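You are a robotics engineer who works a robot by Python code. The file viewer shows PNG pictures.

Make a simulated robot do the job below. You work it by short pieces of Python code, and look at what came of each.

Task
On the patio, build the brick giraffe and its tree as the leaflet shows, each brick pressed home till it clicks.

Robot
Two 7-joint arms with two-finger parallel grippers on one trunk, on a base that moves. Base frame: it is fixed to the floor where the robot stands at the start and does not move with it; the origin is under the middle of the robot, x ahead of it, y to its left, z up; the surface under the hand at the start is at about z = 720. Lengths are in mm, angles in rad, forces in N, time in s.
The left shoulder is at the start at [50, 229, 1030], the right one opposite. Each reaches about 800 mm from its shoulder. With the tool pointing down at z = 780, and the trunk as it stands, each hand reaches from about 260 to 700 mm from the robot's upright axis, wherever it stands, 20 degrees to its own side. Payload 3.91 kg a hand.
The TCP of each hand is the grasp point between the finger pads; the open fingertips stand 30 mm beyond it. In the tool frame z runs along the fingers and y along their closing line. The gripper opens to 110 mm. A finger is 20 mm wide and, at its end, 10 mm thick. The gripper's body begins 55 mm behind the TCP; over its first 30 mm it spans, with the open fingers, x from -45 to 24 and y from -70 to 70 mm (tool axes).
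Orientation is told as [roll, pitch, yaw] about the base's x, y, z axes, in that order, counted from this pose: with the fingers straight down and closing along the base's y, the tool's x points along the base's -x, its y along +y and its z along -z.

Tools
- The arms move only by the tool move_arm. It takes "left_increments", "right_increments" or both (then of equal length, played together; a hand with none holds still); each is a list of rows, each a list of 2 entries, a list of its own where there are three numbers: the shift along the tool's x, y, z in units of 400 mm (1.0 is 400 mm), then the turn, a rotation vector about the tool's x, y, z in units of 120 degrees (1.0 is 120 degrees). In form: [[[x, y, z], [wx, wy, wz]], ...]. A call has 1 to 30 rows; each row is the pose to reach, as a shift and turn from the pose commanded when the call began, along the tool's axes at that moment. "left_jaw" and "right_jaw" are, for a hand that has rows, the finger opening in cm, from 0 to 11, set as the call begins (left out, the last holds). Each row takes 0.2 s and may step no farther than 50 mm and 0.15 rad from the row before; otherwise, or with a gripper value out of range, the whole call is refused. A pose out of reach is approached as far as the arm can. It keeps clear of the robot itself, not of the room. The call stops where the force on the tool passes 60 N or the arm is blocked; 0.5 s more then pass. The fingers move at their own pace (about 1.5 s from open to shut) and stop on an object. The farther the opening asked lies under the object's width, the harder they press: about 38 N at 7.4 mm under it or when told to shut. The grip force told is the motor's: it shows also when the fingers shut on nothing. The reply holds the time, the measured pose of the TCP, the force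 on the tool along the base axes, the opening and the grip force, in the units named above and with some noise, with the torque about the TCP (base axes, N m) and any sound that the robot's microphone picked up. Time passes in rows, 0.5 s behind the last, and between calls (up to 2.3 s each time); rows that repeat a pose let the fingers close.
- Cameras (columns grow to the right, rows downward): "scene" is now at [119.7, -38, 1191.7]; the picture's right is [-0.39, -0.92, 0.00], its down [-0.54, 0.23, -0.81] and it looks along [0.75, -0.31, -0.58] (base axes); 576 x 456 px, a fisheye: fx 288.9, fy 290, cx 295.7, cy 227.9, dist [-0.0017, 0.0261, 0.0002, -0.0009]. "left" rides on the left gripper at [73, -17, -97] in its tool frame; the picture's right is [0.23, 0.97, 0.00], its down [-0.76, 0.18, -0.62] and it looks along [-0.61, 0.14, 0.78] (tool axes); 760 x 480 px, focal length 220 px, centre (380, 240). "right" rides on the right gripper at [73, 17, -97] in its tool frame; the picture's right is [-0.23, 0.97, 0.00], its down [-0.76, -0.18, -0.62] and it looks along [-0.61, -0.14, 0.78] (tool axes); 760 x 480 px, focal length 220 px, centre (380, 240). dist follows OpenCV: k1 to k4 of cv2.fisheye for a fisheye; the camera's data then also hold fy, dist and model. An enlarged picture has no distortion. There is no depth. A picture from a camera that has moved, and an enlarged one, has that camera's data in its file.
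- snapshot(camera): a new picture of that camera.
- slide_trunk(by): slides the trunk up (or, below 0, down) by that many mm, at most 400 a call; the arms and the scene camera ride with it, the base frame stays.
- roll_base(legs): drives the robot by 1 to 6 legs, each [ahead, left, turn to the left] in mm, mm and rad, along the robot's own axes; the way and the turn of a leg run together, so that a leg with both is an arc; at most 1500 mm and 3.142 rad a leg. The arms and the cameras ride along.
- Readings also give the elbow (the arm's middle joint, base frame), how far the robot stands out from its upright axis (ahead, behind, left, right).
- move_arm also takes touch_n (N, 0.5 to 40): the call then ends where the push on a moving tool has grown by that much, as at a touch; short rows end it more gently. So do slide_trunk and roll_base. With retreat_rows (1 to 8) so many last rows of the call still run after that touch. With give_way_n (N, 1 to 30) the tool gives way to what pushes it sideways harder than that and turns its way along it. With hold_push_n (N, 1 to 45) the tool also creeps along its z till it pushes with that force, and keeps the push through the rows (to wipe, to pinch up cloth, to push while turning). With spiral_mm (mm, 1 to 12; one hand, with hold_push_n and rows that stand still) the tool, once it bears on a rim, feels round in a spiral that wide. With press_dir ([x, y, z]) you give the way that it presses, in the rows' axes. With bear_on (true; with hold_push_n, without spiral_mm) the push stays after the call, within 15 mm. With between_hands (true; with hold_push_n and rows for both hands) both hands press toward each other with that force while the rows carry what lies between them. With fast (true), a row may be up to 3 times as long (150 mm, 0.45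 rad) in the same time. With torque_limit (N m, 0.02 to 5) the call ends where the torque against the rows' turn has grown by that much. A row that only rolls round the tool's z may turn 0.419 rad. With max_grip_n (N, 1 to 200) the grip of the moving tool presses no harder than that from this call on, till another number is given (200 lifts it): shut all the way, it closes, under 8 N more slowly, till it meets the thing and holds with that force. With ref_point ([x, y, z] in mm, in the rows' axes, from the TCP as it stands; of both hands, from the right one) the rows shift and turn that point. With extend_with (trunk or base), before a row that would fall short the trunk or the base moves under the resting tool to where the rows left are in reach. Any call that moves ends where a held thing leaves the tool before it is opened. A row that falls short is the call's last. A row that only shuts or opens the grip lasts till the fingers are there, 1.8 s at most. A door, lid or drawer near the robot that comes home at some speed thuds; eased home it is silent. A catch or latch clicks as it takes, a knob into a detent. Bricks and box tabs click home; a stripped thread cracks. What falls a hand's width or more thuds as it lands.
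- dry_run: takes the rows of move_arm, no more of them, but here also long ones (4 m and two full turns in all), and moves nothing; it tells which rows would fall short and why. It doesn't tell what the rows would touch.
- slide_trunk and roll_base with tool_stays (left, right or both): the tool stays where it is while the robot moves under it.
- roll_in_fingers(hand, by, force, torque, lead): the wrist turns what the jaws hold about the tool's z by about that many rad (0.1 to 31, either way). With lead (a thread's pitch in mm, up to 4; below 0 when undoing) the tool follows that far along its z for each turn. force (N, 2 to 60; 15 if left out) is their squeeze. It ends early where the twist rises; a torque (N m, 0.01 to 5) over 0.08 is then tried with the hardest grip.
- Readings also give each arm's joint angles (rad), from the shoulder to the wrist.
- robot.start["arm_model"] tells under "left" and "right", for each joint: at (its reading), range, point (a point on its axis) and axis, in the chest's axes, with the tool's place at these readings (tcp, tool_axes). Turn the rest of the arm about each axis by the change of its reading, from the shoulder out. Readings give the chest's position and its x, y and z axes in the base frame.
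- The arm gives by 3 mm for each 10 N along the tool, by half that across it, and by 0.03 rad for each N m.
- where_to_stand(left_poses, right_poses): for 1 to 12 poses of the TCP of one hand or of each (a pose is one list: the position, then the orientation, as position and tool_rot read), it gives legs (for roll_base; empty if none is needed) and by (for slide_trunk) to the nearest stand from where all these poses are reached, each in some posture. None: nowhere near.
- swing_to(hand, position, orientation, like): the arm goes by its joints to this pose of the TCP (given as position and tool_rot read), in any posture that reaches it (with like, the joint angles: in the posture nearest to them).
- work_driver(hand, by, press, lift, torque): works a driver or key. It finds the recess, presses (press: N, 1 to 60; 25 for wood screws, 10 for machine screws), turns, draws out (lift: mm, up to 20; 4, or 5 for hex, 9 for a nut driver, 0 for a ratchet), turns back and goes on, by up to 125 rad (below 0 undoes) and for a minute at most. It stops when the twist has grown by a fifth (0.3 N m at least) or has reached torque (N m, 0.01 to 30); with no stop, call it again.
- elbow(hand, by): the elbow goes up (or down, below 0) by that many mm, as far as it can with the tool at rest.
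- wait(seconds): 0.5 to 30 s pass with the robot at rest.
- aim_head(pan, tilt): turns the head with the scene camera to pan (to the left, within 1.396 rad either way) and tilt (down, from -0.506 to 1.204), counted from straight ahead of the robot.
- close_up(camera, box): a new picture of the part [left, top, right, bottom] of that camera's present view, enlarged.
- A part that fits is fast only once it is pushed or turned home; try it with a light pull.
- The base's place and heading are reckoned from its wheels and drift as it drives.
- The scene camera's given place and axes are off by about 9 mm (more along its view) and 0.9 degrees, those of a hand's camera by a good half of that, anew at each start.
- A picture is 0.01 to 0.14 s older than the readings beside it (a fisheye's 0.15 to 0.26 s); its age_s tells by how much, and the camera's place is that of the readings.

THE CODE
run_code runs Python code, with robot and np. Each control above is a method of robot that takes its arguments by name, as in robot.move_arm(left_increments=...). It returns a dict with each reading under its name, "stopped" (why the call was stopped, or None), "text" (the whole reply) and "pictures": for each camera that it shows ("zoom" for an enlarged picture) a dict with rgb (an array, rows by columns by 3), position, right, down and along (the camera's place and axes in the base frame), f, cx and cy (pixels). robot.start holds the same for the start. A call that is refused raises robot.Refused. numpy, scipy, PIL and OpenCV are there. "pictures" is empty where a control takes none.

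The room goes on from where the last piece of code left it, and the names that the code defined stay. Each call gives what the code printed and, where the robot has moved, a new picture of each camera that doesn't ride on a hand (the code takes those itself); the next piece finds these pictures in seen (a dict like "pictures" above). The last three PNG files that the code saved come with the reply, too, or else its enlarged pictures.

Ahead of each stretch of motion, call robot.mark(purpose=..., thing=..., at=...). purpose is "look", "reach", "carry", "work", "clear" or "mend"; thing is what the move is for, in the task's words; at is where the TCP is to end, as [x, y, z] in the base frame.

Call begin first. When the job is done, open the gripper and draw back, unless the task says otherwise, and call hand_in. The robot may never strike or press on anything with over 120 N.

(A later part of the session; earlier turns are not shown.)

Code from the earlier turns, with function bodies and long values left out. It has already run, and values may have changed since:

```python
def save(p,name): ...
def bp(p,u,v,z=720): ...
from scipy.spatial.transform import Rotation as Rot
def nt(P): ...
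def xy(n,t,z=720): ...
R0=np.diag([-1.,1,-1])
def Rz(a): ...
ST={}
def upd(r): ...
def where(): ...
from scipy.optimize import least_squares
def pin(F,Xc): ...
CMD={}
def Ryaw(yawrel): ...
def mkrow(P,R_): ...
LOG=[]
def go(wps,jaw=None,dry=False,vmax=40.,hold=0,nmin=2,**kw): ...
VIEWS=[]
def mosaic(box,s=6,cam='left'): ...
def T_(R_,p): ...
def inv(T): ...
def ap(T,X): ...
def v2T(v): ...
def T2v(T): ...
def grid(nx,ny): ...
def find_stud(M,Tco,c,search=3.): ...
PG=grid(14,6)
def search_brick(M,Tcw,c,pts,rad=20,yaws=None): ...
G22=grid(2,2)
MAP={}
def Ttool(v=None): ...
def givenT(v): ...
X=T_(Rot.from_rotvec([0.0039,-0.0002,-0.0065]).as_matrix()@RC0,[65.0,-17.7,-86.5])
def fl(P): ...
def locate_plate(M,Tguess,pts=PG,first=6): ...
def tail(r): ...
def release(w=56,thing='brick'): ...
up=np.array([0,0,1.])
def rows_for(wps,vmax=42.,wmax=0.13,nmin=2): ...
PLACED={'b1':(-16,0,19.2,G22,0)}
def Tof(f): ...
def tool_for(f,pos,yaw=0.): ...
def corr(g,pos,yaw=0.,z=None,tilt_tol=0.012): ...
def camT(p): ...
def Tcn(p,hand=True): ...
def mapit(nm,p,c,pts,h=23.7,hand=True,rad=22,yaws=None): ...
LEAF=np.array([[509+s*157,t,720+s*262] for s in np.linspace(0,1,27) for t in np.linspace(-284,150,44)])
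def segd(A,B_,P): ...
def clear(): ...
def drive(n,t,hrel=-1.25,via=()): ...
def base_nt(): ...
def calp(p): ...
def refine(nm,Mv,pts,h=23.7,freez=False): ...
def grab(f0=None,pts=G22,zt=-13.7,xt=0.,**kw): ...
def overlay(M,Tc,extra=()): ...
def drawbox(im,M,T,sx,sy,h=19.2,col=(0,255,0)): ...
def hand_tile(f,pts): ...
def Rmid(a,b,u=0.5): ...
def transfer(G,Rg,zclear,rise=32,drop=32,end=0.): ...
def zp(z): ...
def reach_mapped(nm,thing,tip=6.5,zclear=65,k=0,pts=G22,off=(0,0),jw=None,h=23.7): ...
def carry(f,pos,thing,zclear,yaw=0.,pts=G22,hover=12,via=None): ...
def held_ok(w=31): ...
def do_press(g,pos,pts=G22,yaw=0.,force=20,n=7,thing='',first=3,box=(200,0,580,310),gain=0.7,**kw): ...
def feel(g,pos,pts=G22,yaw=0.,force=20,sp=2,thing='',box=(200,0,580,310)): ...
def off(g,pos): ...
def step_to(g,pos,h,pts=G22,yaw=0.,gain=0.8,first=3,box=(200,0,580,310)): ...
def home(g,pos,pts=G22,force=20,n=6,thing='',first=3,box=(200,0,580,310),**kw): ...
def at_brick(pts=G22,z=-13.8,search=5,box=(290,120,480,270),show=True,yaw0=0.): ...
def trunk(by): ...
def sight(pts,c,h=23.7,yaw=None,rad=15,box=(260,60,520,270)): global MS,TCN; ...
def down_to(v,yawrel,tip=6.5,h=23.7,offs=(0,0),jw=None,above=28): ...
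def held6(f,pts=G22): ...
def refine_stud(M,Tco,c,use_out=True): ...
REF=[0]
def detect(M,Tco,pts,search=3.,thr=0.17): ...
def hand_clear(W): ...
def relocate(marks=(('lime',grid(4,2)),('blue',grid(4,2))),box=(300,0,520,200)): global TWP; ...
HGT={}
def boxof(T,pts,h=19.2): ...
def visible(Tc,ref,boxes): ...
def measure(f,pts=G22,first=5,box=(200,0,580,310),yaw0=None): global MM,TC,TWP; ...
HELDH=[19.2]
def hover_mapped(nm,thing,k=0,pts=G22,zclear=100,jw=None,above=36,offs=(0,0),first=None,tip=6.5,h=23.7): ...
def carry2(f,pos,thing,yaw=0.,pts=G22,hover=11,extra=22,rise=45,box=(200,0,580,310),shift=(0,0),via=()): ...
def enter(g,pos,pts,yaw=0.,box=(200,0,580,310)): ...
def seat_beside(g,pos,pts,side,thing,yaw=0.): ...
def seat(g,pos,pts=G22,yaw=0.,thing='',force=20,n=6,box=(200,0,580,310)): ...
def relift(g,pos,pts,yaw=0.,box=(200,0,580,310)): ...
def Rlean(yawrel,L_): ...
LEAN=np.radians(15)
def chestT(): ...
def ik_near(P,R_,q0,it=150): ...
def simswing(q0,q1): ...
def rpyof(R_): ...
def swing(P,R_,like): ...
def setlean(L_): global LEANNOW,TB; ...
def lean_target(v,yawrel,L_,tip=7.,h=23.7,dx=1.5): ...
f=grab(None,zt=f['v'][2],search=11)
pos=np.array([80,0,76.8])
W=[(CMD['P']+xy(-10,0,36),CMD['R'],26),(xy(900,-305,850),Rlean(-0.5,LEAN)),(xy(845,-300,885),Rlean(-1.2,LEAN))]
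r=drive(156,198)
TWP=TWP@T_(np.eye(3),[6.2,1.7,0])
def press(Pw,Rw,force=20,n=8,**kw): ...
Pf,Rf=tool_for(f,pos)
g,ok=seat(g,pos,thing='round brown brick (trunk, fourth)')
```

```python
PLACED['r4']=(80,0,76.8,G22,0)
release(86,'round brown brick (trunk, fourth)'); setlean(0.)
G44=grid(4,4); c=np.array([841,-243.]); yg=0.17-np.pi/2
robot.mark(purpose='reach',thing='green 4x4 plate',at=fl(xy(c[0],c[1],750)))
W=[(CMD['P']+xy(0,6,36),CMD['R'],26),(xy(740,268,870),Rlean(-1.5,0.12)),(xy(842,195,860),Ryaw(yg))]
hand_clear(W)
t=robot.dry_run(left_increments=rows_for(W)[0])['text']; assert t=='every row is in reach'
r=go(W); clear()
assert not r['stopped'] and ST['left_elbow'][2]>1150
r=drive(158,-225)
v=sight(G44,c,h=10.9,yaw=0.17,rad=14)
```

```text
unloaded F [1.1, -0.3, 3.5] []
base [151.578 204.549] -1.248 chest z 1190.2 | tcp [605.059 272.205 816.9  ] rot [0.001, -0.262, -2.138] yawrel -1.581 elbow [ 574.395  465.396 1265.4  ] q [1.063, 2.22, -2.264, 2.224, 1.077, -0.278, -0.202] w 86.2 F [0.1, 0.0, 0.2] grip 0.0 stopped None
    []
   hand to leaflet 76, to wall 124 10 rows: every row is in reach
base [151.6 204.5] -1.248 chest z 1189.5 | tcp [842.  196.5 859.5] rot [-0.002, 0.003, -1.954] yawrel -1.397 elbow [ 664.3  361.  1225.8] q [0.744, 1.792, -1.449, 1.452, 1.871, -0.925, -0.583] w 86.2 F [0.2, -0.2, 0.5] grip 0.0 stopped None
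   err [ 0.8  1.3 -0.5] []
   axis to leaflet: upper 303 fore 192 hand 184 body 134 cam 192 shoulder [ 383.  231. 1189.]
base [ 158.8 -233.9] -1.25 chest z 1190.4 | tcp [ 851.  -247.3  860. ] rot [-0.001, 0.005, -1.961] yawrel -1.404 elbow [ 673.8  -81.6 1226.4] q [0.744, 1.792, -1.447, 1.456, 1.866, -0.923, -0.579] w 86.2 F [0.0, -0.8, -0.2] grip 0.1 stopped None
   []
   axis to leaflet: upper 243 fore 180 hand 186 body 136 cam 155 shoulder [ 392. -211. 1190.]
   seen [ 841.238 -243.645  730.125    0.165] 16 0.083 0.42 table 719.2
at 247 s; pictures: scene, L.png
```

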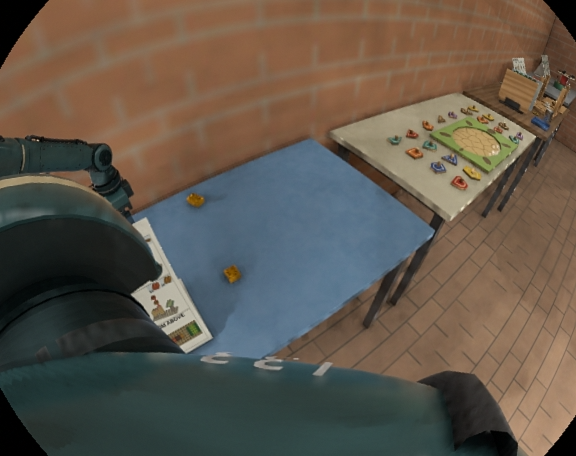

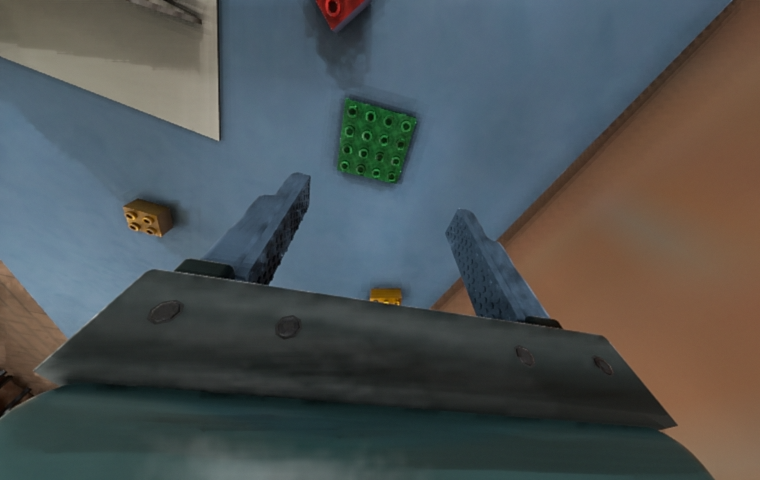

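```python
r=down_to(v,v[3]-np.pi/2,tip=5,h=10.9); assert r is not None and not r['stopped']
BG=(290,120,480,280)
f=at_brick(G44,z=10.9-35,box=BG); print('tip height',-f['v'][2]+10.9-30)
T6,_=held6(f,G44)
```

```text
base [ 158.8 -233.9] -1.25 chest z 1190.0 | tcp [ 840.8 -241.9  754.8] rot [0.0, 0.003, -1.962] yawrel -1.405 elbow [ 690.  -126.5 1173.5] q [0.641, 1.576, -1.595, 1.283, 1.955, -0.677, -0.634] w 86.2 F [-0.8, -0.5, 0.6] grip 0.1 stopped None
   err [1.1 1.6 0.1] []
   axis to leaflet: upper 194 fore 125 hand 178 body 180 cam 188 shoulder [ 391. -208. 1190.]
   in hand [  1.424  -0.592 -23.973  -0.001] 16 0.107 0.41
tip height 4.87261868545955
   6dof [  1.4807  -0.571  -24.0835  -0.0005  -0.0037  -0.0015] 16 0.07
at 249 s; pictures: scene, a.png
```

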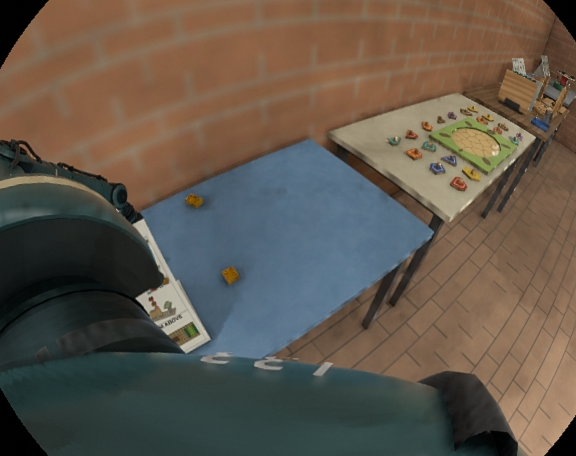

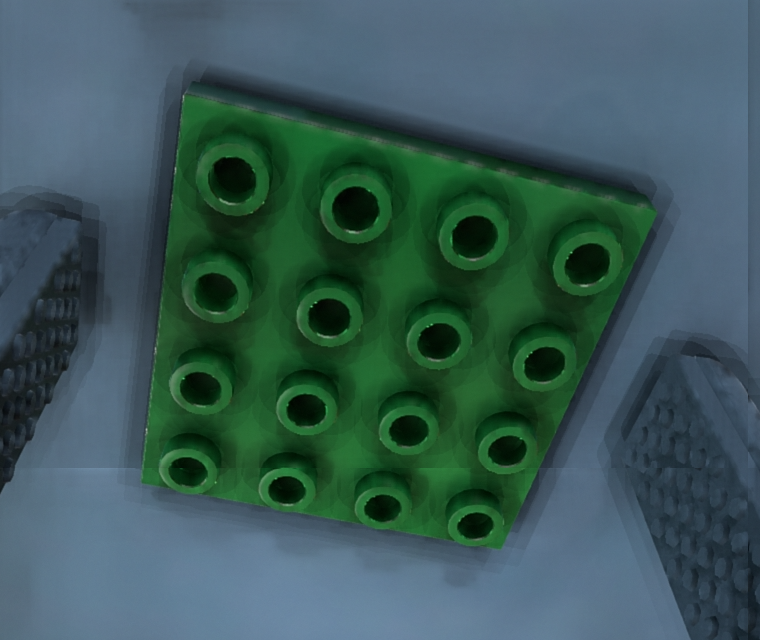

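```python
def nudge_hand(d):
    P=CMD['P']+CMD['R']@R0@np.array(d,float); return go([(P,CMD['R'])],nmin=2)
r=nudge_hand([1.0,0,-3.7])
f=at_brick(G44,z=10.9-31,box=BG); tip=-f['v'][2]+10.9-30; print('tip height',tip)
if tip<2.2 and ST['left_force'][2]<2.5:
    f=grab(None,G44,zt=f['v'][2],box=BG); held_ok(63)
```

```text
base [ 158.8 -233.9] -1.25 chest z 1189.9 | tcp [ 841.  -243.9  751.4] rot [-0.002, 0.004, -1.962] yawrel -1.405 elbow [ 689.2 -123.6 1172.7] q [0.641, 1.566, -1.595, 1.272, 1.957, -0.677, -0.634] w 86.2 F [-0.3, 0.6, -0.4] grip 0.1 stopped None
   err [0.6 0.8 0.4] []
   in hand [ -0.258  -0.646 -21.408  -0.001] 16 0.068 0.41
tip height 2.3078459373231794
at 250 s; pictures: scene, a.png
```

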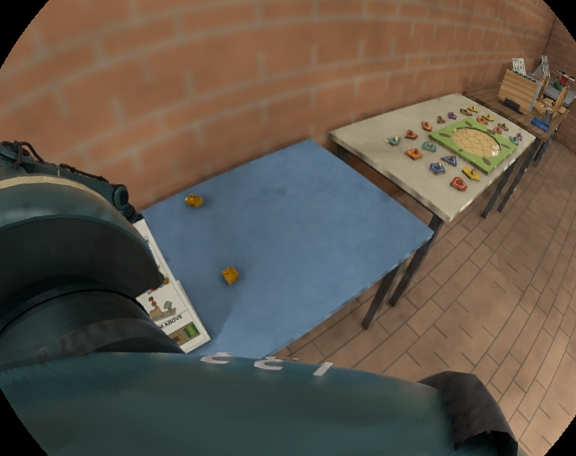

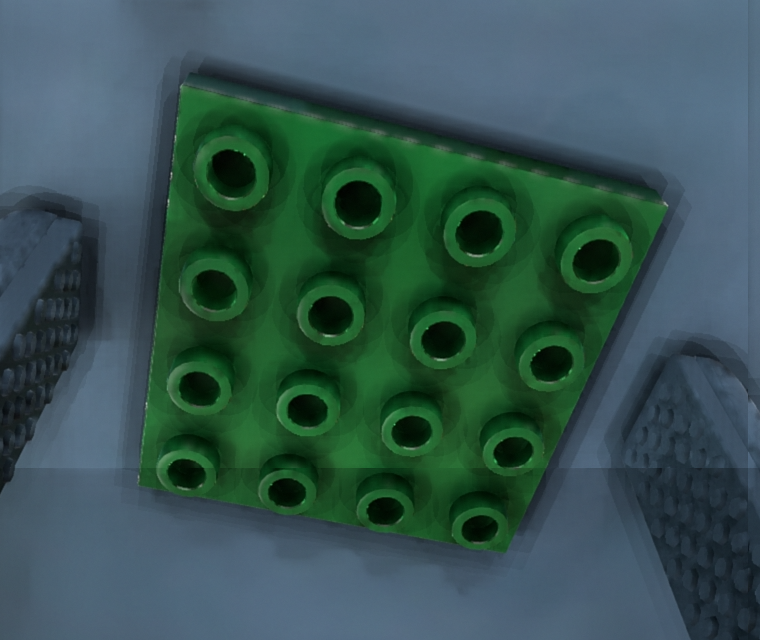

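```python
f=grab(f,G44,zt=-20.2,box=BG); held_ok(63)
T6,_=held6(f,G44)
pos=np.array([80,0,83.2]); HELDH[0]=6.4
robot.mark(purpose='carry',thing='green 4x4 plate (crown)',at=fl(tool_for(f,pos)[0]))
W=[(CMD['P']+30*up,CMD['R'],22),(xy(835,-200,885),Ryaw(-1.571))]
hand_clear(W); r=go(W); clear(); held_ok(63)
assert not r['stopped'] and ST['left_elbow'][2]>1150
r=drive(156,196); held_ok(63)
o=relocate()
```

```text
base [ 158.764 -233.931] -1.25 chest z 1189.9 | tcp [ 840.286 -243.024  750.9  ] rot [-0.002, 0.003, -1.959] yawrel -1.402 elbow [ 689.236 -123.628 1172.7  ] q [0.637, 1.562, -1.595, 1.265, 1.963, -0.675, -0.639] w 62.8 F [-0.1, 0.4, 0.2] grip 37.9 stopped None
    []
   in hand [  0.035  -0.288 -20.204   0.002] 16 0.111 0.41
   6dof [  0.0685  -0.2838 -20.2883   0.0009  -0.0033   0.0022] 16 0.056
   hand to leaflet 100, to wall 126 6 rows: every row is in reach
base [ 158.8 -233.9] -1.25 chest z 1190.1 | tcp [ 836.2 -198.9  886.3] rot [-0.002, 0.0, -2.131] yawrel -1.574 elbow [ 652.6  -54.6 1263.1] q [0.742, 1.958, -1.51, 1.574, 1.941, -0.876, -0.834] w 62.8 F [0.4, -0.2, -0.1] grip 38.5 stopped None
   err [1.5 0.3 1.3] []
   axis to leaflet: upper 275 fore 187 hand 170 body 113 cam 152 shoulder [ 391. -208. 1190.]
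base [152.5 199.6] -1.265 chest z 1190.0 | tcp [828.9 227.2 886. ] rot [0.002, 0.001, -2.136] yawrel -1.579 elbow [ 645.   374.3 1262.3] q [0.74, 1.96, -1.51, 1.578, 1.939, -0.871, -0.829] w 62.8 F [0.1, -0.6, -1.3] grip 37.5 stopped None
   []
   axis to leaflet: upper 325 fore 205 hand 182 body 134 cam 216 shoulder [ 385.  221. 1190.]
   lime shift 17.6 15.9 0.05 0.12
   blue shift 3.8 2.6 0.0 0.41
at 255 s; pictures: scene, a.png, L.png
```

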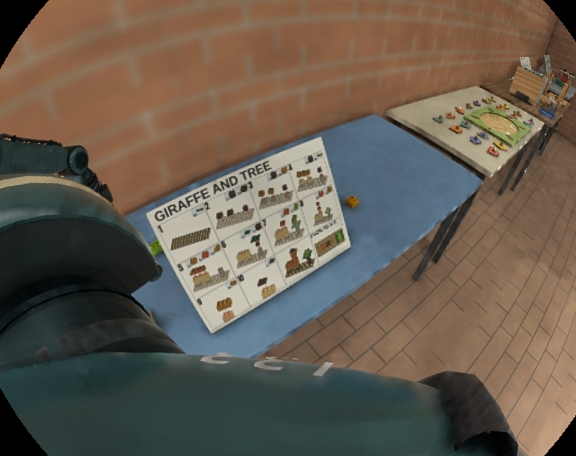

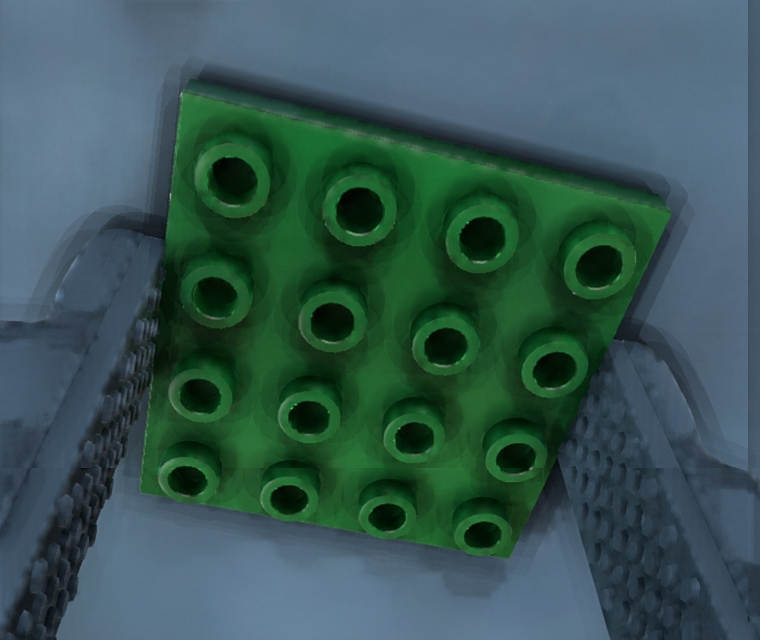

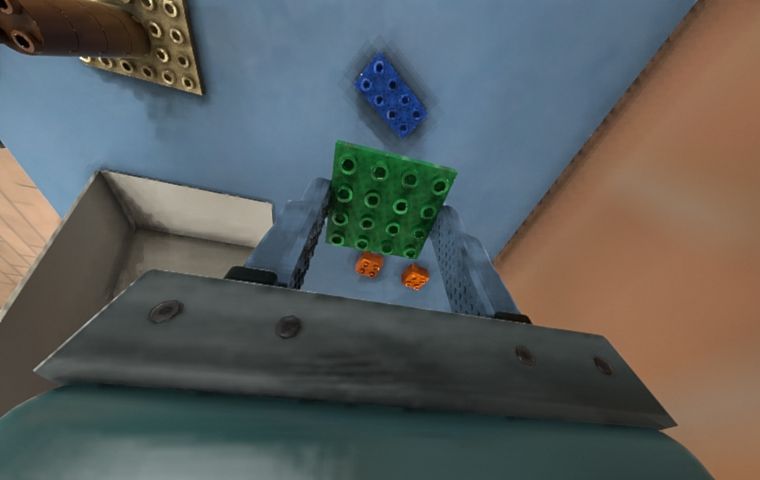

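```python
TWP=TWP@T_(np.eye(3),[3.8,2.6,0])
Pf,Rf=tool_for(f,pos)
g=carry2(f,pos,'green 4x4 plate (crown)',pts=G44,via=[(xy(715,262,880),Rf)],extra=18)
if g is not None:
    print(off(g,pos)); T6,_=held6(g,G44)
```

```text
base [152.6 200.2] -1.265 chest z 1190.3 | tcp [607.7 264.6 844.3] rot [-0.002, 0.0, -2.142] yawrel -1.585 elbow [ 611.   400.6 1305.1] q [0.679, 2.14, -1.885, 2.339, 0.981, -0.494, 0.141] w 62.8 F [0.5, 1.2, -0.8] grip 37.5 stopped None
   err [-0.7  0.6 -0.5] []
   axis to leaflet: upper 347 fore 143 hand 119 body 118 cam 204 shoulder [ 385.  221. 1190.]
   plate [607.845 346.218 729.78 ] -1.588 27 0.069
   in hand [ -0.046  -0.289 -20.282   0.002] 16 0.092 | on plate [79.981  1.348 94.121 -0.003 -0.     0.004]
[-0.019  1.348 10.921]
   6dof [  0.0212  -0.2657 -20.4111   0.0001  -0.005    0.0016] 16 0.065
at 257 s; pictures: scene, a.png
```

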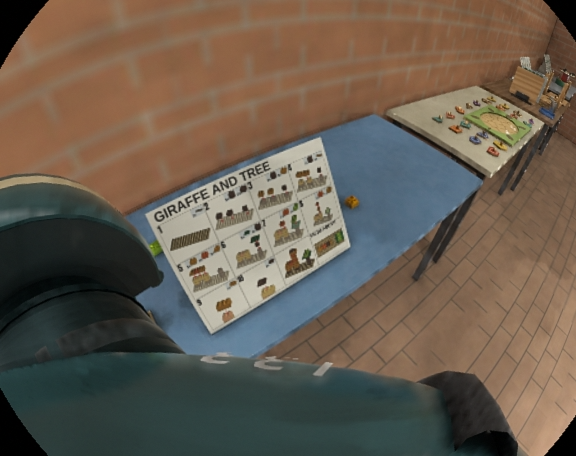

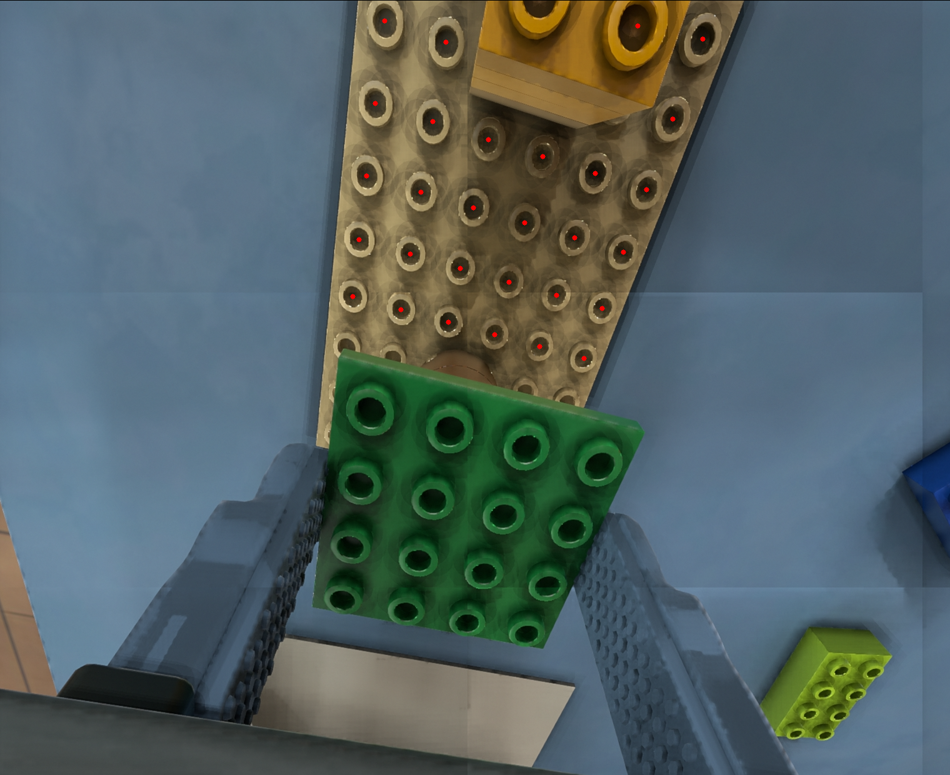

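```python
g,ok=seat(g,pos,G44,thing='green 4x4 plate (crown)')
```

```text
cmd [ 0.0195 -1.3478 -4.921 ] F [0.2, -0.1, 0.0] elbow [ 618.  399. 1300.] []
   plate [608.222 346.461 730.887] -1.5868 26 0.064
   in hand [ -0.049  -0.288 -20.278   0.002] 16 0.098 | on plate [80.494  0.944 89.266 -0.008 -0.003  0.005]
   now off [0.494 0.944 6.066]
   cmd [-0.494 -0.944 -3.466] F [-0.2, -0.4, 3.8] elbow [ 614.  403. 1296.] []
   plate [608.223 344.57  730.166] -1.5875 27 0.059
   in hand [ -0.05   -0.288 -20.276   0.002] 16 0.092 | on plate [79.926  1.855 87.528 -0.01  -0.    -0.004]
   now off [-0.074  1.855  4.328]
NOT ENTERED
at 259 s; pictures: scene, a.png
```

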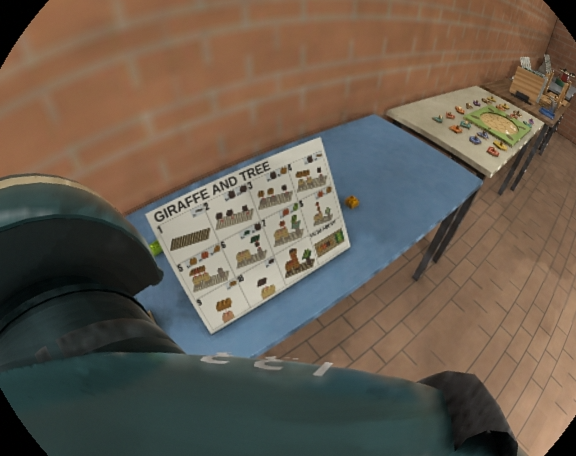

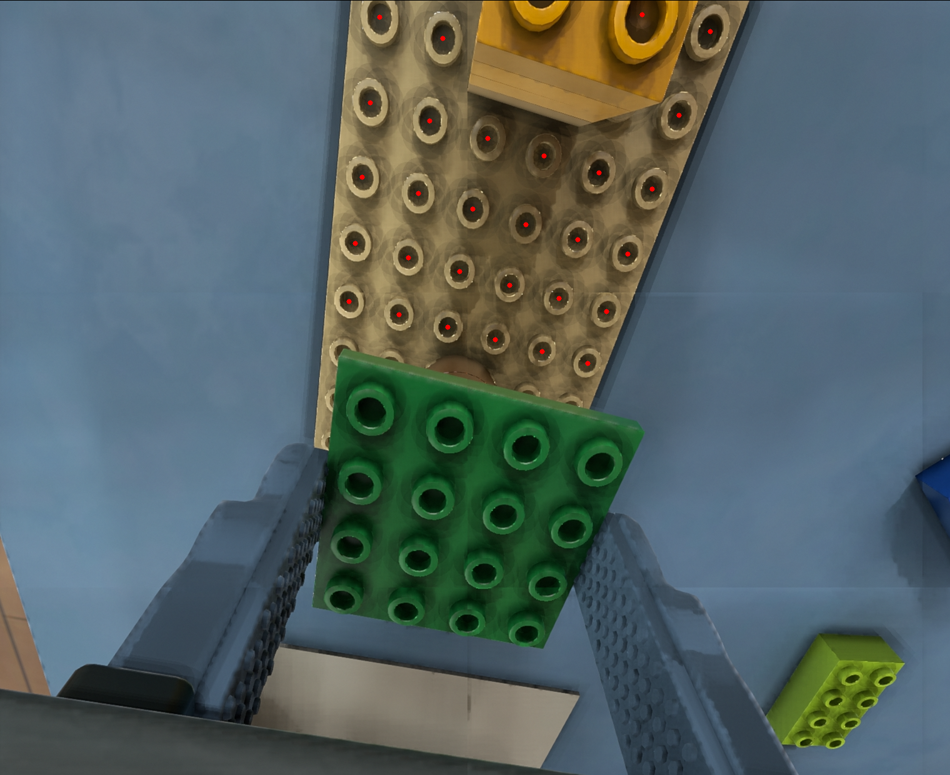

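```python
np.set_printoptions(precision=4,suppress=True)
for Vv in VIEWS[-3:]:
    print(Vv['rpy'],Rot.from_matrix(TWP[:3,:3].T@givenT(Vv)[:3,:3]@R0).as_rotvec(),Rot.from_matrix(TWP[:3,:3].T@Ttool(Vv)[:3,:3]@R0).as_rotvec(),nt(Vv['P']),nt(Vv['cmdP']))
print('vision',Rot.from_matrix(inv(X@TC)[:3,:3]@R0).as_rotvec())
M6_=mosaic([310,0,510,170],s=6)
ref=np.vstack([PG]+[ap(T_(Rz(yw),[x,y,z]),p) for (x,y,z,p,yw) in PLACED.values()])
ref=ref[visible(TC,ref,[boxof(T_(Rz(yw),[x,y,z]),p,HGT.get(k,19.2)) for k,(x,y,z,p,yw) in PLACED.items()]+[boxof(g['Tb'],G44,6.4)])]
Tq,n_,e_=locate_plate(M6_,TC,ref,first=2); print(n_,e_,T2v(inv(Tq)@Tof(g)))
save(M6_,'a.png')
```

```text
[-0.002  0.    -2.142] [-0.0029  0.0022  0.0019] [-0.002  -0.      0.0025] [607.6544 264.6322 844.3   ] [608.5858 264.4914 844.839 ]
[-0.004  0.    -2.142] [-0.0019  0.0005  0.0036] [-0.004  -0.      0.0025] [606.5107 265.3336 839.9   ] [607.5072 264.4931 839.9181]
[-0.001  0.001 -2.15 ] [-0.0023 -0.0005 -0.0062] [-0.001   0.001  -0.0055] [607.7505 265.0454 837.7   ] [606.7584 264.8986 836.4523]
vision [-0.0103 -0.0003 -0.0062]
27 0.04404604621588583 [79.8706  1.2225 87.3937 -0.0025 -0.0012 -0.0037]
at 259 s; pictures: a.png
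```

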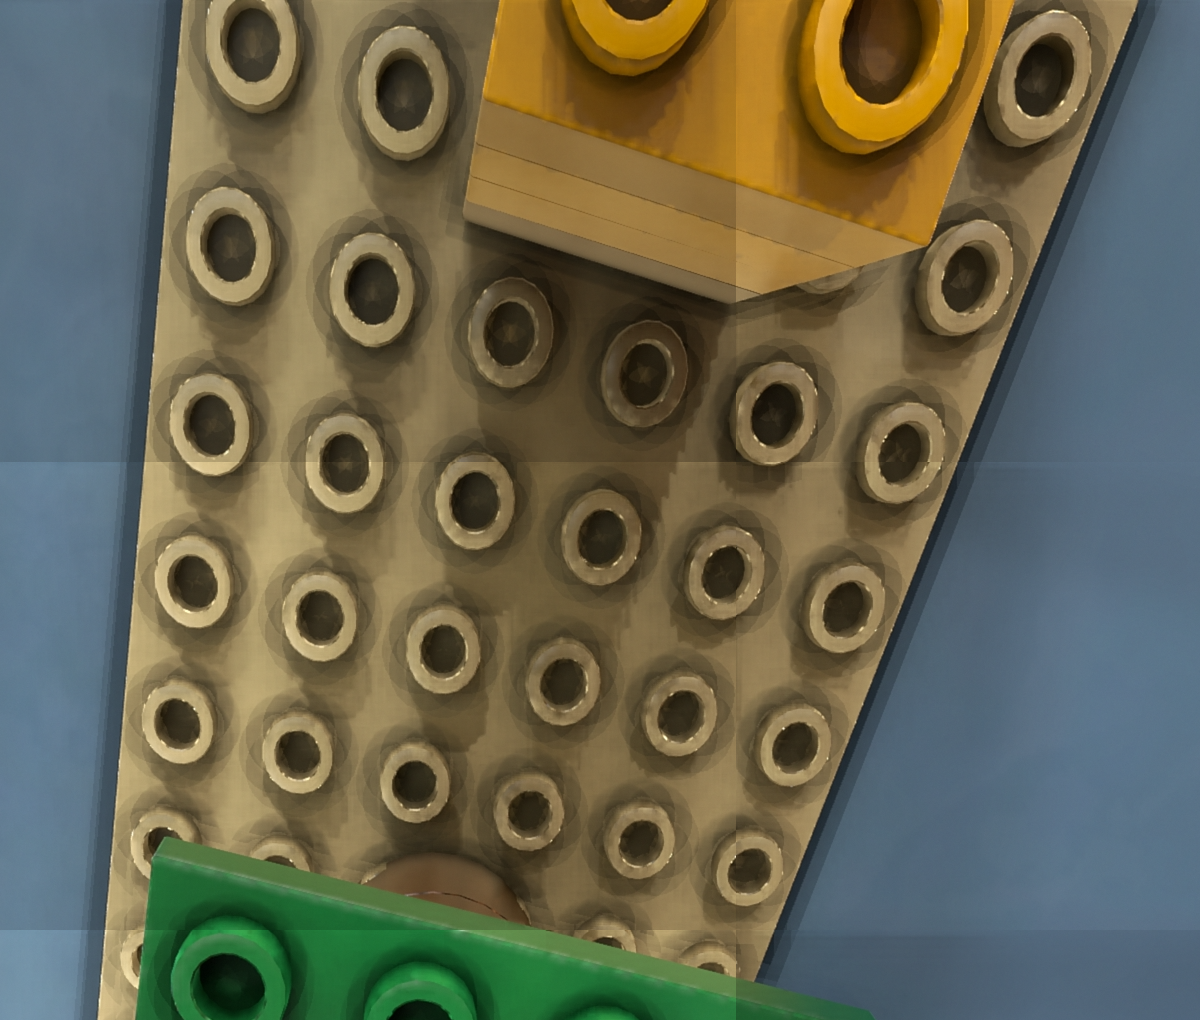

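```python
RING=np.array([[4.2*np.cos(a),4.2*np.sin(a),0] for a in np.arange(0,6.28,0.785)])
def detect(M,Tco,pts,search=3.,thr=0.17):
    idx=[];xn=[];scs=[]; Hh,Ww=M['rgb'].shape[:2]
    for k,c in enumerate(pts):
        Xc=ap(Tco,c+RING)
        if Xc[:,2].min()<20: continue
        uv=pin(M,Xc)
        if uv.min()<1 or uv[:,0].max()>Ww-1 or uv[:,1].max()>Hh-1: continue
        q,sc=find_stud(M,Tco,c,search)
        if sc>thr:
            if REF[0] and search<=2.5: q=refine_stud(M,Tco,q,REF[0]==2)
            Xc=ap(Tco,q)[0]; idx.append(k); xn.append(Xc[:2]/Xc[2]); scs.append(sc)
    return np.array(idx,int),np.array(xn).reshape(-1,2),np.array(scs)
g=measure(g,G44,first=3); print(off(g,pos))
g=relift(g,pos,G44)
if np.hypot(*off(g,pos)[:2])<1.3:
    g,e=enter(g,pos,G44)
    if e: g,ok=home(g,pos,G44,20,6,'green 4x4 plate (crown)')
```

```text
plate [608.224 344.574 730.222] -1.5875 26 0.062
   in hand [ -0.049  -0.288 -20.279   0.002] 16 0.097 | on plate [79.866  1.753 87.531 -0.009 -0.001 -0.004]
[-0.134  1.753  4.331]
   plate [607.763 345.67  729.676] -1.5872 27 0.059
   in hand [ -0.049  -0.287 -20.279   0.002] 16 0.084 | on plate [80.009 -0.038 88.711 -0.007  0.004 -0.004]
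   now off [ 0.009 -0.038  5.511] F [0.7, -0.2, -0.2]
   cmd [-0.009  0.038 -2.911] F [0.8, -0.5, 6.1] elbow [ 614.  404. 1297.] []
   plate [607.974 344.284 729.917] -1.5884 26 0.067
   in hand [ -0.042  -0.285 -20.289   0.002] 16 0.087 | on plate [80.116  0.226 86.33  -0.005  0.002 -0.001]
   now off [0.116 0.226 3.13 ]
base [152.61  200.244] -1.265 chest z 1190.7 | tcp [604.795 266.386 834.   ] rot [0.001, 0.0, -2.147] yawrel -1.59 elbow [ 617.909  400.253 1290.8  ] q [0.733, 2.107, -1.946, 2.32, 0.927, -0.508, 0.175] w 62.8 F [1.2, 0.7, 18.4] grip 37.6 stopped None
    1.5 s ['heard: click'] torque [0.03, -0.02, 0.02]
   plate [607.315 345.013 730.384] -1.5895 26 0.067
   in hand [ -0.041  -0.278 -20.289   0.002] 16 0.066 | on plate [79.83   0.204 83.252 -0.003 -0.     0.   ]
   SEATED [-0.17   0.204  0.052]
at 261 s; pictures: scene, a.png
```

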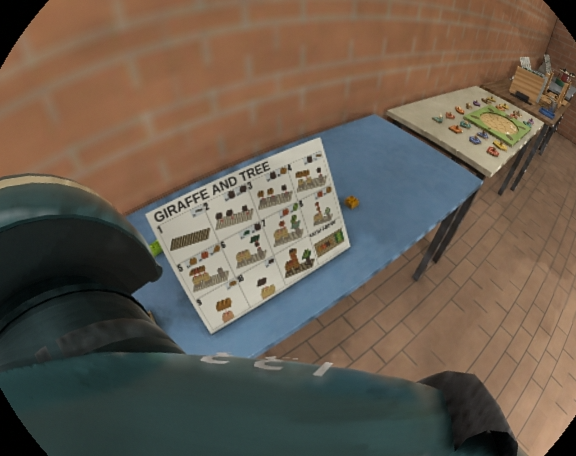

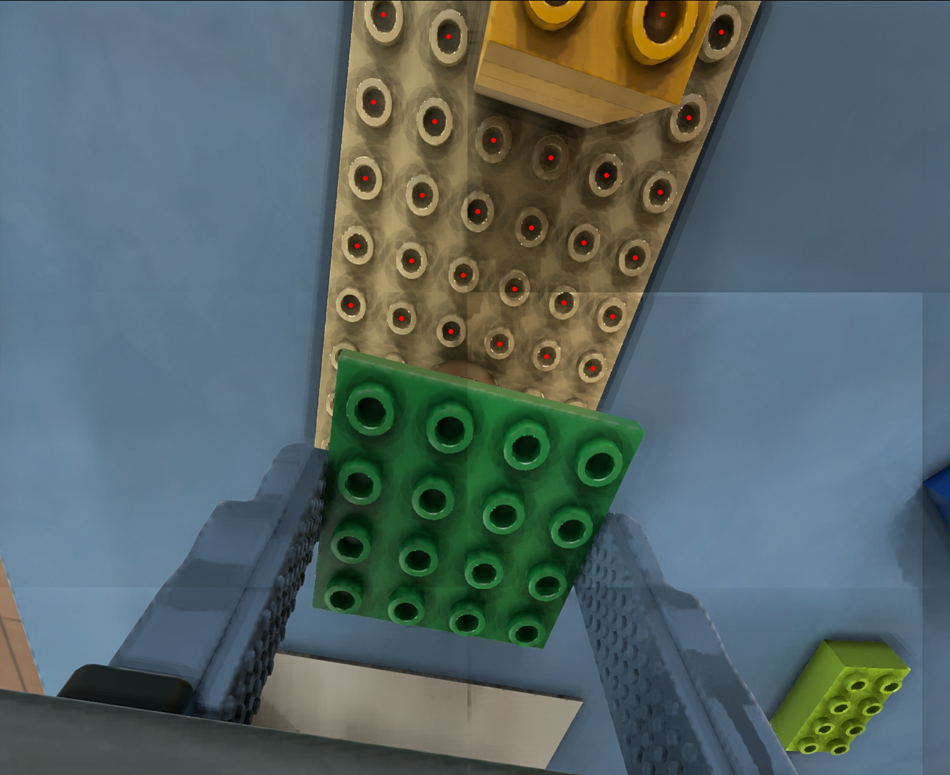

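```python
PLACED['green']=(80,0,83.2,G44,0); HGT['green']=6.4; HELDH[0]=19.2
PRIOR=[None]
def pnp(Tco,pts,xn):
    def res(v):
        T=Tco@v2T(v); Xc=ap(T,pts); r_=((Xc[:,:2]/Xc[:,2:]-xn)*Xc[:,2:]).ravel()
        if PRIOR[0] is not None: r_=np.r_[r_,(T[:3,:3].T@PRIOR[0])[:2]*25]
        return r_
    s=least_squares(res,np.zeros(6),loss='soft_l1',f_scale=0.12,x_scale=[1,1,1,.01,.01,.01]); return Tco@v2T(s.x),s.fun[:2*len(pts)].reshape(-1,2)
_loc=locate_plate
def locate_plate(M,Tguess,pts=PG,first=6):
    Vv=VIEWS[-1]; u=((givenT(Vv)@X)[2,:3]+(Ttool(Vv)@X)[2,:3])/2; PRIOR[0]=u/np.linalg.norm(u)
    try: return _loc(M,Tguess,pts,first)
    finally: PRIOR[0]=None
g=measure(g,G44,first=3)
Ml=mosaic([470,220,600,320],s=4); G42=grid(4,2)
m=MAP['lime']; x,y,yw,sc=search_brick(Ml,TC,[m[0],m[1],12.8],G42,8,m[3]+np.arange(-0.06,0.061,0.01)); print(x-m[0],y-m[1],yw-m[3],sc); MAP['lime']=np.array([x,y,12.8,yw])
release(84,'green 4x4 plate (crown)')
v=hover_mapped('lime','lime 2x4 brick',pts=G42,zclear=135,jw=52,first=True,tip=7.5)
```

```text
plate [607.323 345.015 730.424] -1.5896 26 0.062
   in hand [ -0.05   -0.281 -20.271   0.002] 16 0.086 | on plate [79.794  0.035 83.259 -0.001 -0.001  0.001]
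-1.6500000000000057 1.9499999999999886 0.010000000000000009 0.40317038
   unloaded F [1.1, 0.2, 3.0] []
base [152.61  200.244] -1.265 chest z 1189.2 | tcp [607.137 265.841 832.6  ] rot [-0.001, -0.001, -2.147] yawrel -1.59 elbow [ 617.586  403.232 1292.   ] q [0.731, 2.107, -1.946, 2.32, 0.923, -0.506, 0.176] w 83.6 F [-0.5, -0.3, -0.4] grip 0.0 stopped None
    []
base [152.6 200.2] -1.265 chest z 1189.2 | tcp [605.1 267.6 865.3] rot [-0.001, -0.001, -2.147] yawrel -1.59 elbow [ 602.5  401.9 1323.9] q [0.637, 2.215, -1.826, 2.386, 1.061, -0.492, 0.066] w 83.6 F [0.3, 0.4, -0.1] grip 0.0 stopped None
   err [-0.8  2.6 -0.1] []
base [152.6 200.2] -1.265 chest z 1188.9 | tcp [825.5 161.1 792.2] rot [-0.007, 0.0, -1.969] yawrel -1.412 elbow [ 682.7  317.2 1193. ] q [0.632, 1.644, -1.464, 1.403, 1.843, -0.775, -0.511] w 51.6 F [0.6, -0.1, -0.3] grip 0.0 stopped None
   err [-1.9  0.4 -0.8] []
   axis to leaflet: upper 263 fore 144 hand 161 body 148 cam 181 shoulder [ 385.  221. 1189.]
   seen [827.6   161.585 743.469  -1.415] 8 0.111 0.42 table 719.8
at 266 s; pictures: scene, a.png, L.png
```

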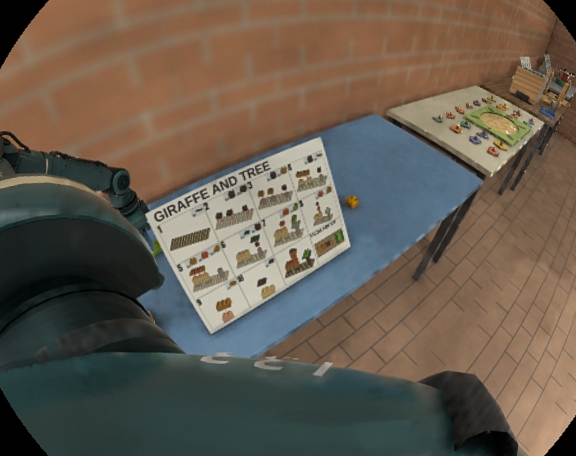

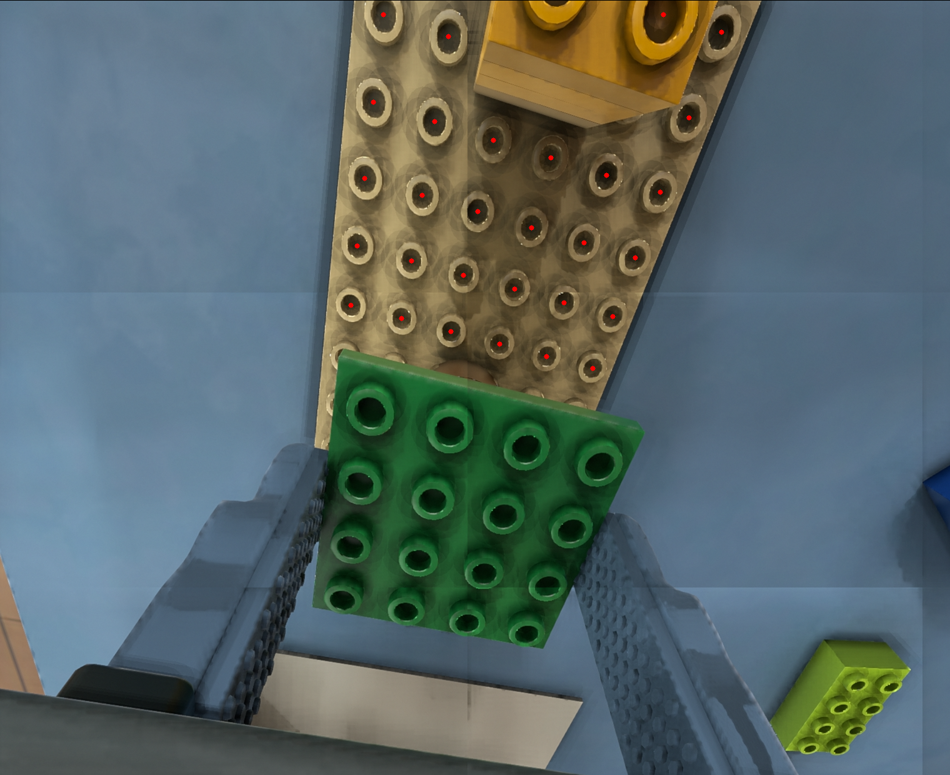

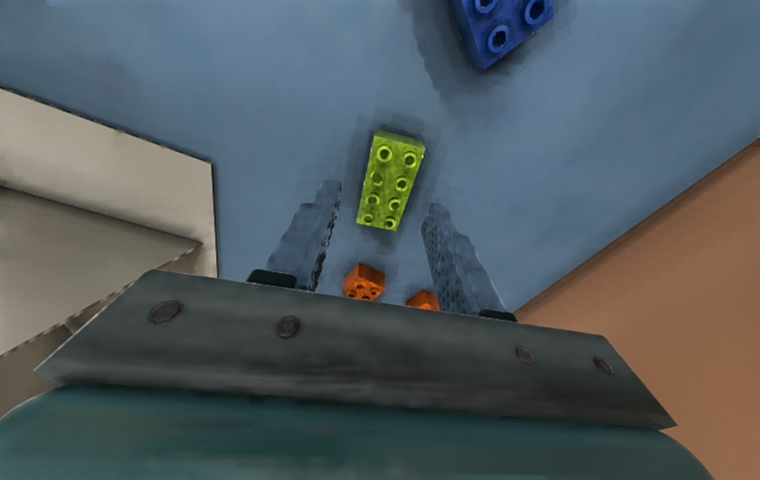

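```python
pc=calp(VIEWS[-1]['full']); fc=nt(bp(pc,213,162,722)); print('leaflet foot corner',fc)
def setleaf(tl):
    global LEAF
    LEAF=np.array([[509+s*157,t,720+s*262] for s in np.linspace(0,1,27) for t in np.linspace(tl-432,tl+2,44)])
setleaf(fc[1])
r=down_to(v,v[3],tip=7.7); assert r is not None and not r['stopped']
f=at_brick(G42,z=-14,box=(290,110,480,290)); print('tip',-f['v'][2]+23.7-30)
f=grab(f if (abs(f['v'][0])>2 or f['v'][2]>-13) else None,G42,zt=-14.,box=(290,110,480,290)); held_ok()
pos=np.array([80,0,102.4]); YW=np.pi/2; Pf,Rf=tool_for(f,pos,YW); print(nt(Pf))
via=[(CMD['P']+xy(0,4,42),CMD['R'],28),(xy(790,255,865),Rmid(CMD['R'],Rf,0.45)),(xy(700,280,888),Rmid(CMD['R'],Rf,0.9))]
hand_clear(via+[(Pf+29*up,Rf),(Pf+11*up,Rf,20)])
```

```text
leaflet foot corner [707.992 125.782 722.   ]
base [152.6 200.2] -1.265 chest z 1188.9 | tcp [827.5 163.  758.2] rot [-0.003, 0.0, -1.971] yawrel -1.414 elbow [ 684.5  303.2 1174.2] q [0.593, 1.56, -1.494, 1.311, 1.88, -0.71, -0.552] w 51.6 F [-0.8, -0.2, -1.2] grip 0.1 stopped None
   err [-0.2  1.1  0.3] []
   axis to leaflet: upper 253 fore 144 hand 169 body 169 cam 208 shoulder [ 385.  221. 1189.]
   in hand [  1.277  -0.4   -14.372  -0.001] 8 0.064 0.41
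tip 8.072419065821393
base [152.61  200.244] -1.265 chest z 1188.9 | tcp [827.05  163.179 756.9  ] rot [-0.003, 0.0, -1.971] yawrel -1.414 elbow [ 684.192  301.578 1169.6  ] q [0.593, 1.56, -1.494, 1.309, 1.878, -0.712, -0.552] w 30.3 F [-0.6, -1.4, 0.5] grip 37.7 stopped None
    []
   in hand [  0.699  -0.331 -14.472   0.003] 8 0.081 0.41
[605.126 265.376 847.295]
   hand to leaflet 67, to wall 138 16 rows: every row is in reach
at 268 s; pictures: scene, a.png
```

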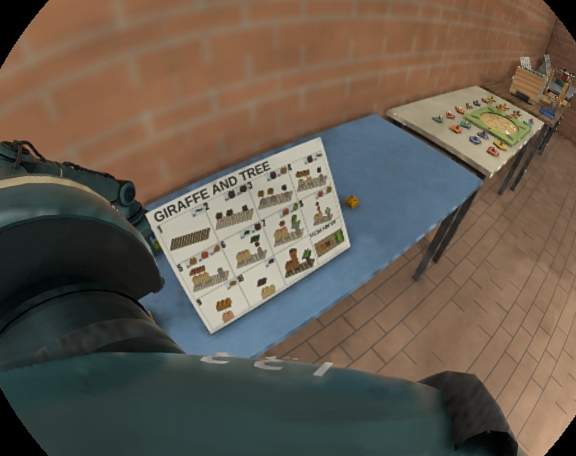

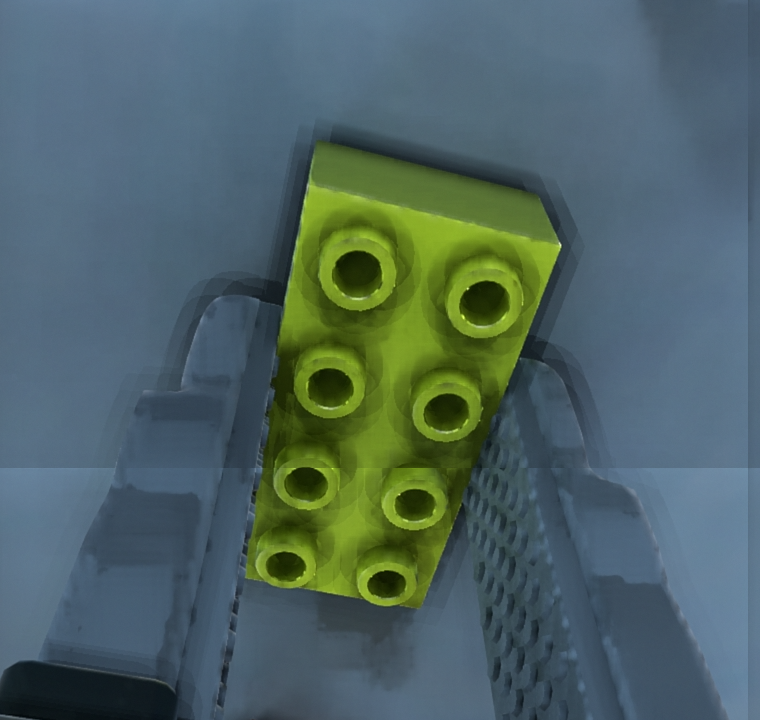

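```python
BXL=(290,40,640,300)
g=carry2(f,pos,'lime 2x4 brick (crown)',yaw=YW,pts=G42,via=via,extra=18,box=BXL)
if g is not None:
    print(off(g,pos)); T6,_=held6(g,G42)
```

```text
base [152.6 200.2] -1.265 chest z 1188.9 | tcp [606.  266.4 859. ] rot [-0.003, 0.006, -0.583] yawrel -0.026 elbow [ 618.2  375.1 1328.9] q [0.476, 2.169, -1.747, 2.375, 0.96, -0.403, 1.782] w 30.3 F [-0.7, -0.2, 0.1] grip 38.0 stopped None
   err [1.3 0.4 0.7] []
   axis to leaflet: upper 355 fore 165 hand 138 body 83 cam 163 shoulder [ 385.  221. 1189.]
   plate [607.439 345.013 730.295] -1.5909 46 0.053
   in hand [  0.849  -0.269 -14.715   0.002] 8 0.113 | on plate [ 80.178  -0.144 113.86   -0.008   0.002   1.567]
[ 0.178 -0.144 11.46 ]
   6dof [  0.9917  -0.2317 -14.9569   0.0026  -0.0047   0.0019] 8 0.092
at 271 s; pictures: scene, a.png
```

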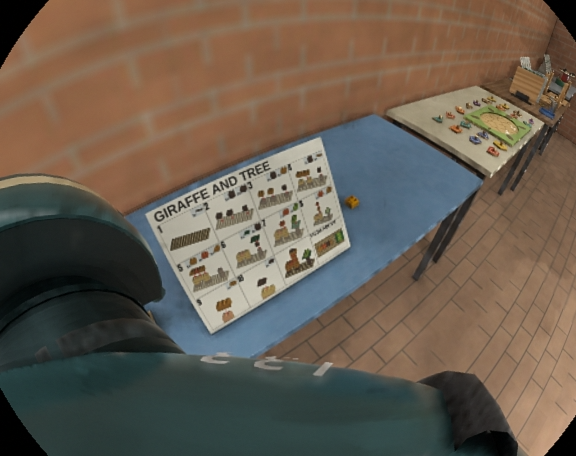

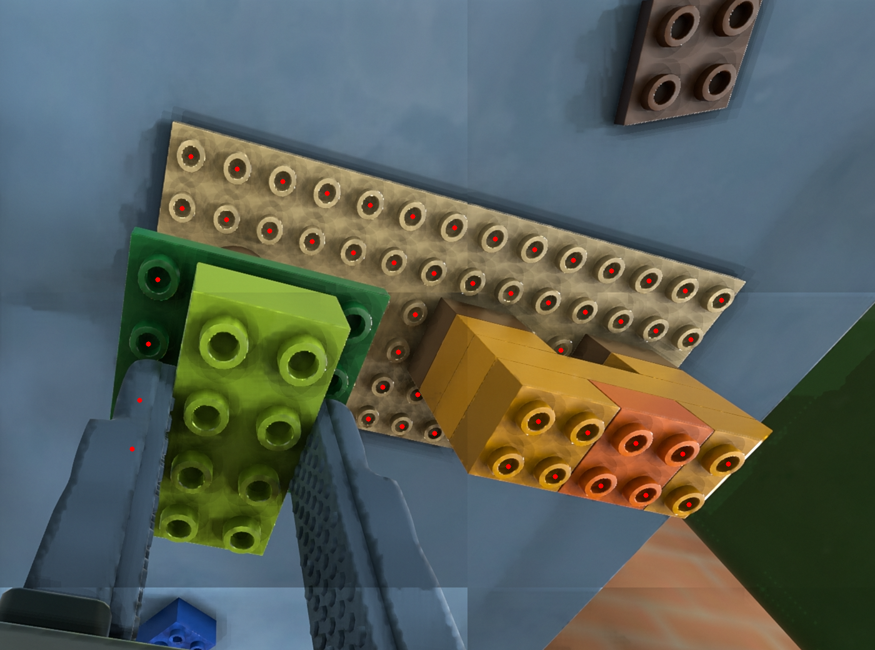

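```python
g,ok=seat(g,pos,G42,YW,thing='lime 2x4 brick (crown)',force=28,n=7,box=BXL)
```

```text
cmd [-0.1777  0.1438 -5.4596] F [-0.7, 0.4, -0.7] elbow [ 619.  381. 1320.] []
   plate [607.177 347.13  731.154] -1.5911 46 0.053
   in hand [  0.852  -0.257 -14.709   0.003] 8 0.115 | on plate [ 79.946   0.178 106.409   0.002   0.003   1.576]
   now off [-0.054  0.178  4.009]
   cmd [ 0.054 -0.178 -1.409] F [0.6, 0.3, -0.2] elbow [ 619.  381. 1320.] []
   plate [606.813 345.388 731.334] -1.5903 45 0.051
   in hand [  0.848  -0.264 -14.711   0.002] 8 0.13 | on plate [ 80.432  -1.04  106.872   0.003   0.003   1.567]
   now off [ 0.432 -1.04   4.472]
   cmd [-0.432  1.04  -1.872] F [0.8, -0.9, 7.0] elbow [ 618.  377. 1317.] []
   plate [607.727 344.668 730.284] -1.5896 45 0.042
   in hand [  0.852  -0.262 -14.719   0.003] 8 0.111 | on plate [ 81.011  -0.221 106.459  -0.001  -0.      1.573]
   now off [ 1.011 -0.221  4.059]
NOT ENTERED
at 274 s; pictures: scene, a.png
```

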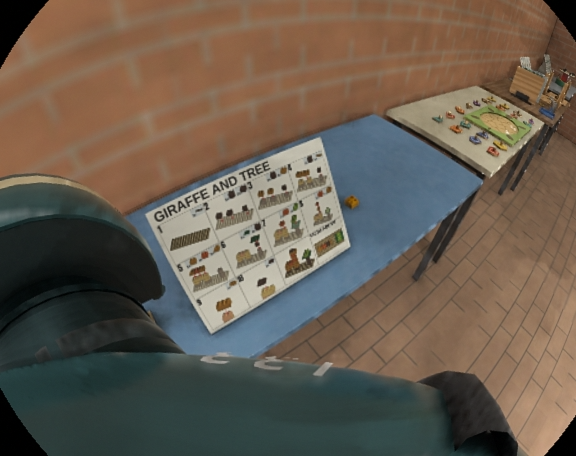

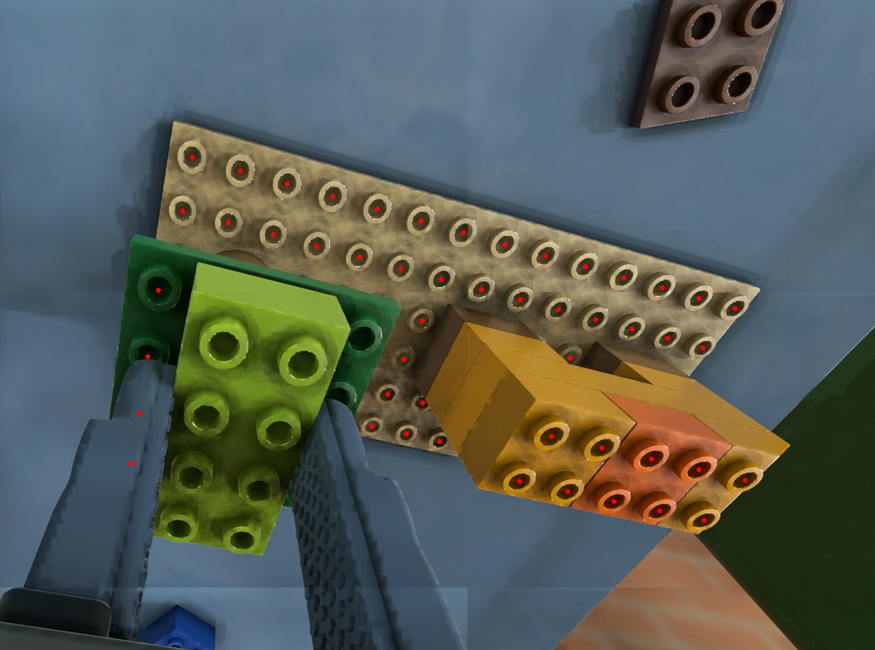

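```python
def slide_in(g,pos,pts,yaw=0.,box=(200,0,580,310)):
    o=off(g,pos); Fz=max(0,ST['left_force'][2])
    robot.mark(purpose='work',thing='brick resting on the studs',at=fl(np.array(ST['left_position'])-up))
    dl=-TWP[:3,:3]@np.r_[o[:2],0]; dl*=1+0.15/np.linalg.norm(dl)
    Pu=CMD['P']+0.3*(Fz-1.5)*up; P=Pu+dl-0.7*up
    r=upd(robot.move_arm(left_increments=[mkrow(Pu+dl*0.4,CMD['R']),mkrow(Pu+dl,CMD['R']),mkrow(P,CMD['R'])])); CMD['P']=P
    g=measure(g,pts,first=3,box=box); g['heard']=tail(r); o=off(g,pos); print('   now off',o,'F',ST['left_force']); return g,(o[2]<3.7 or np.hypot(*o[:2])<0.5)
g,e=slide_in(g,pos,G42,YW,BXL)
if e: g,ok=home(g,pos,G42,28,7,'lime 2x4 brick (crown)',box=BXL)
```

```text
plate [608.57  345.736 729.73 ] -1.591 46 0.055
   in hand [  0.849  -0.267 -14.713   0.002] 8 0.147 | on plate [ 79.393   0.131 106.445  -0.003  -0.001   1.571]
   now off [-0.607  0.131  4.045] F [0.4, -0.6, 0.2]
at 275 s; pictures: scene, a.png
```

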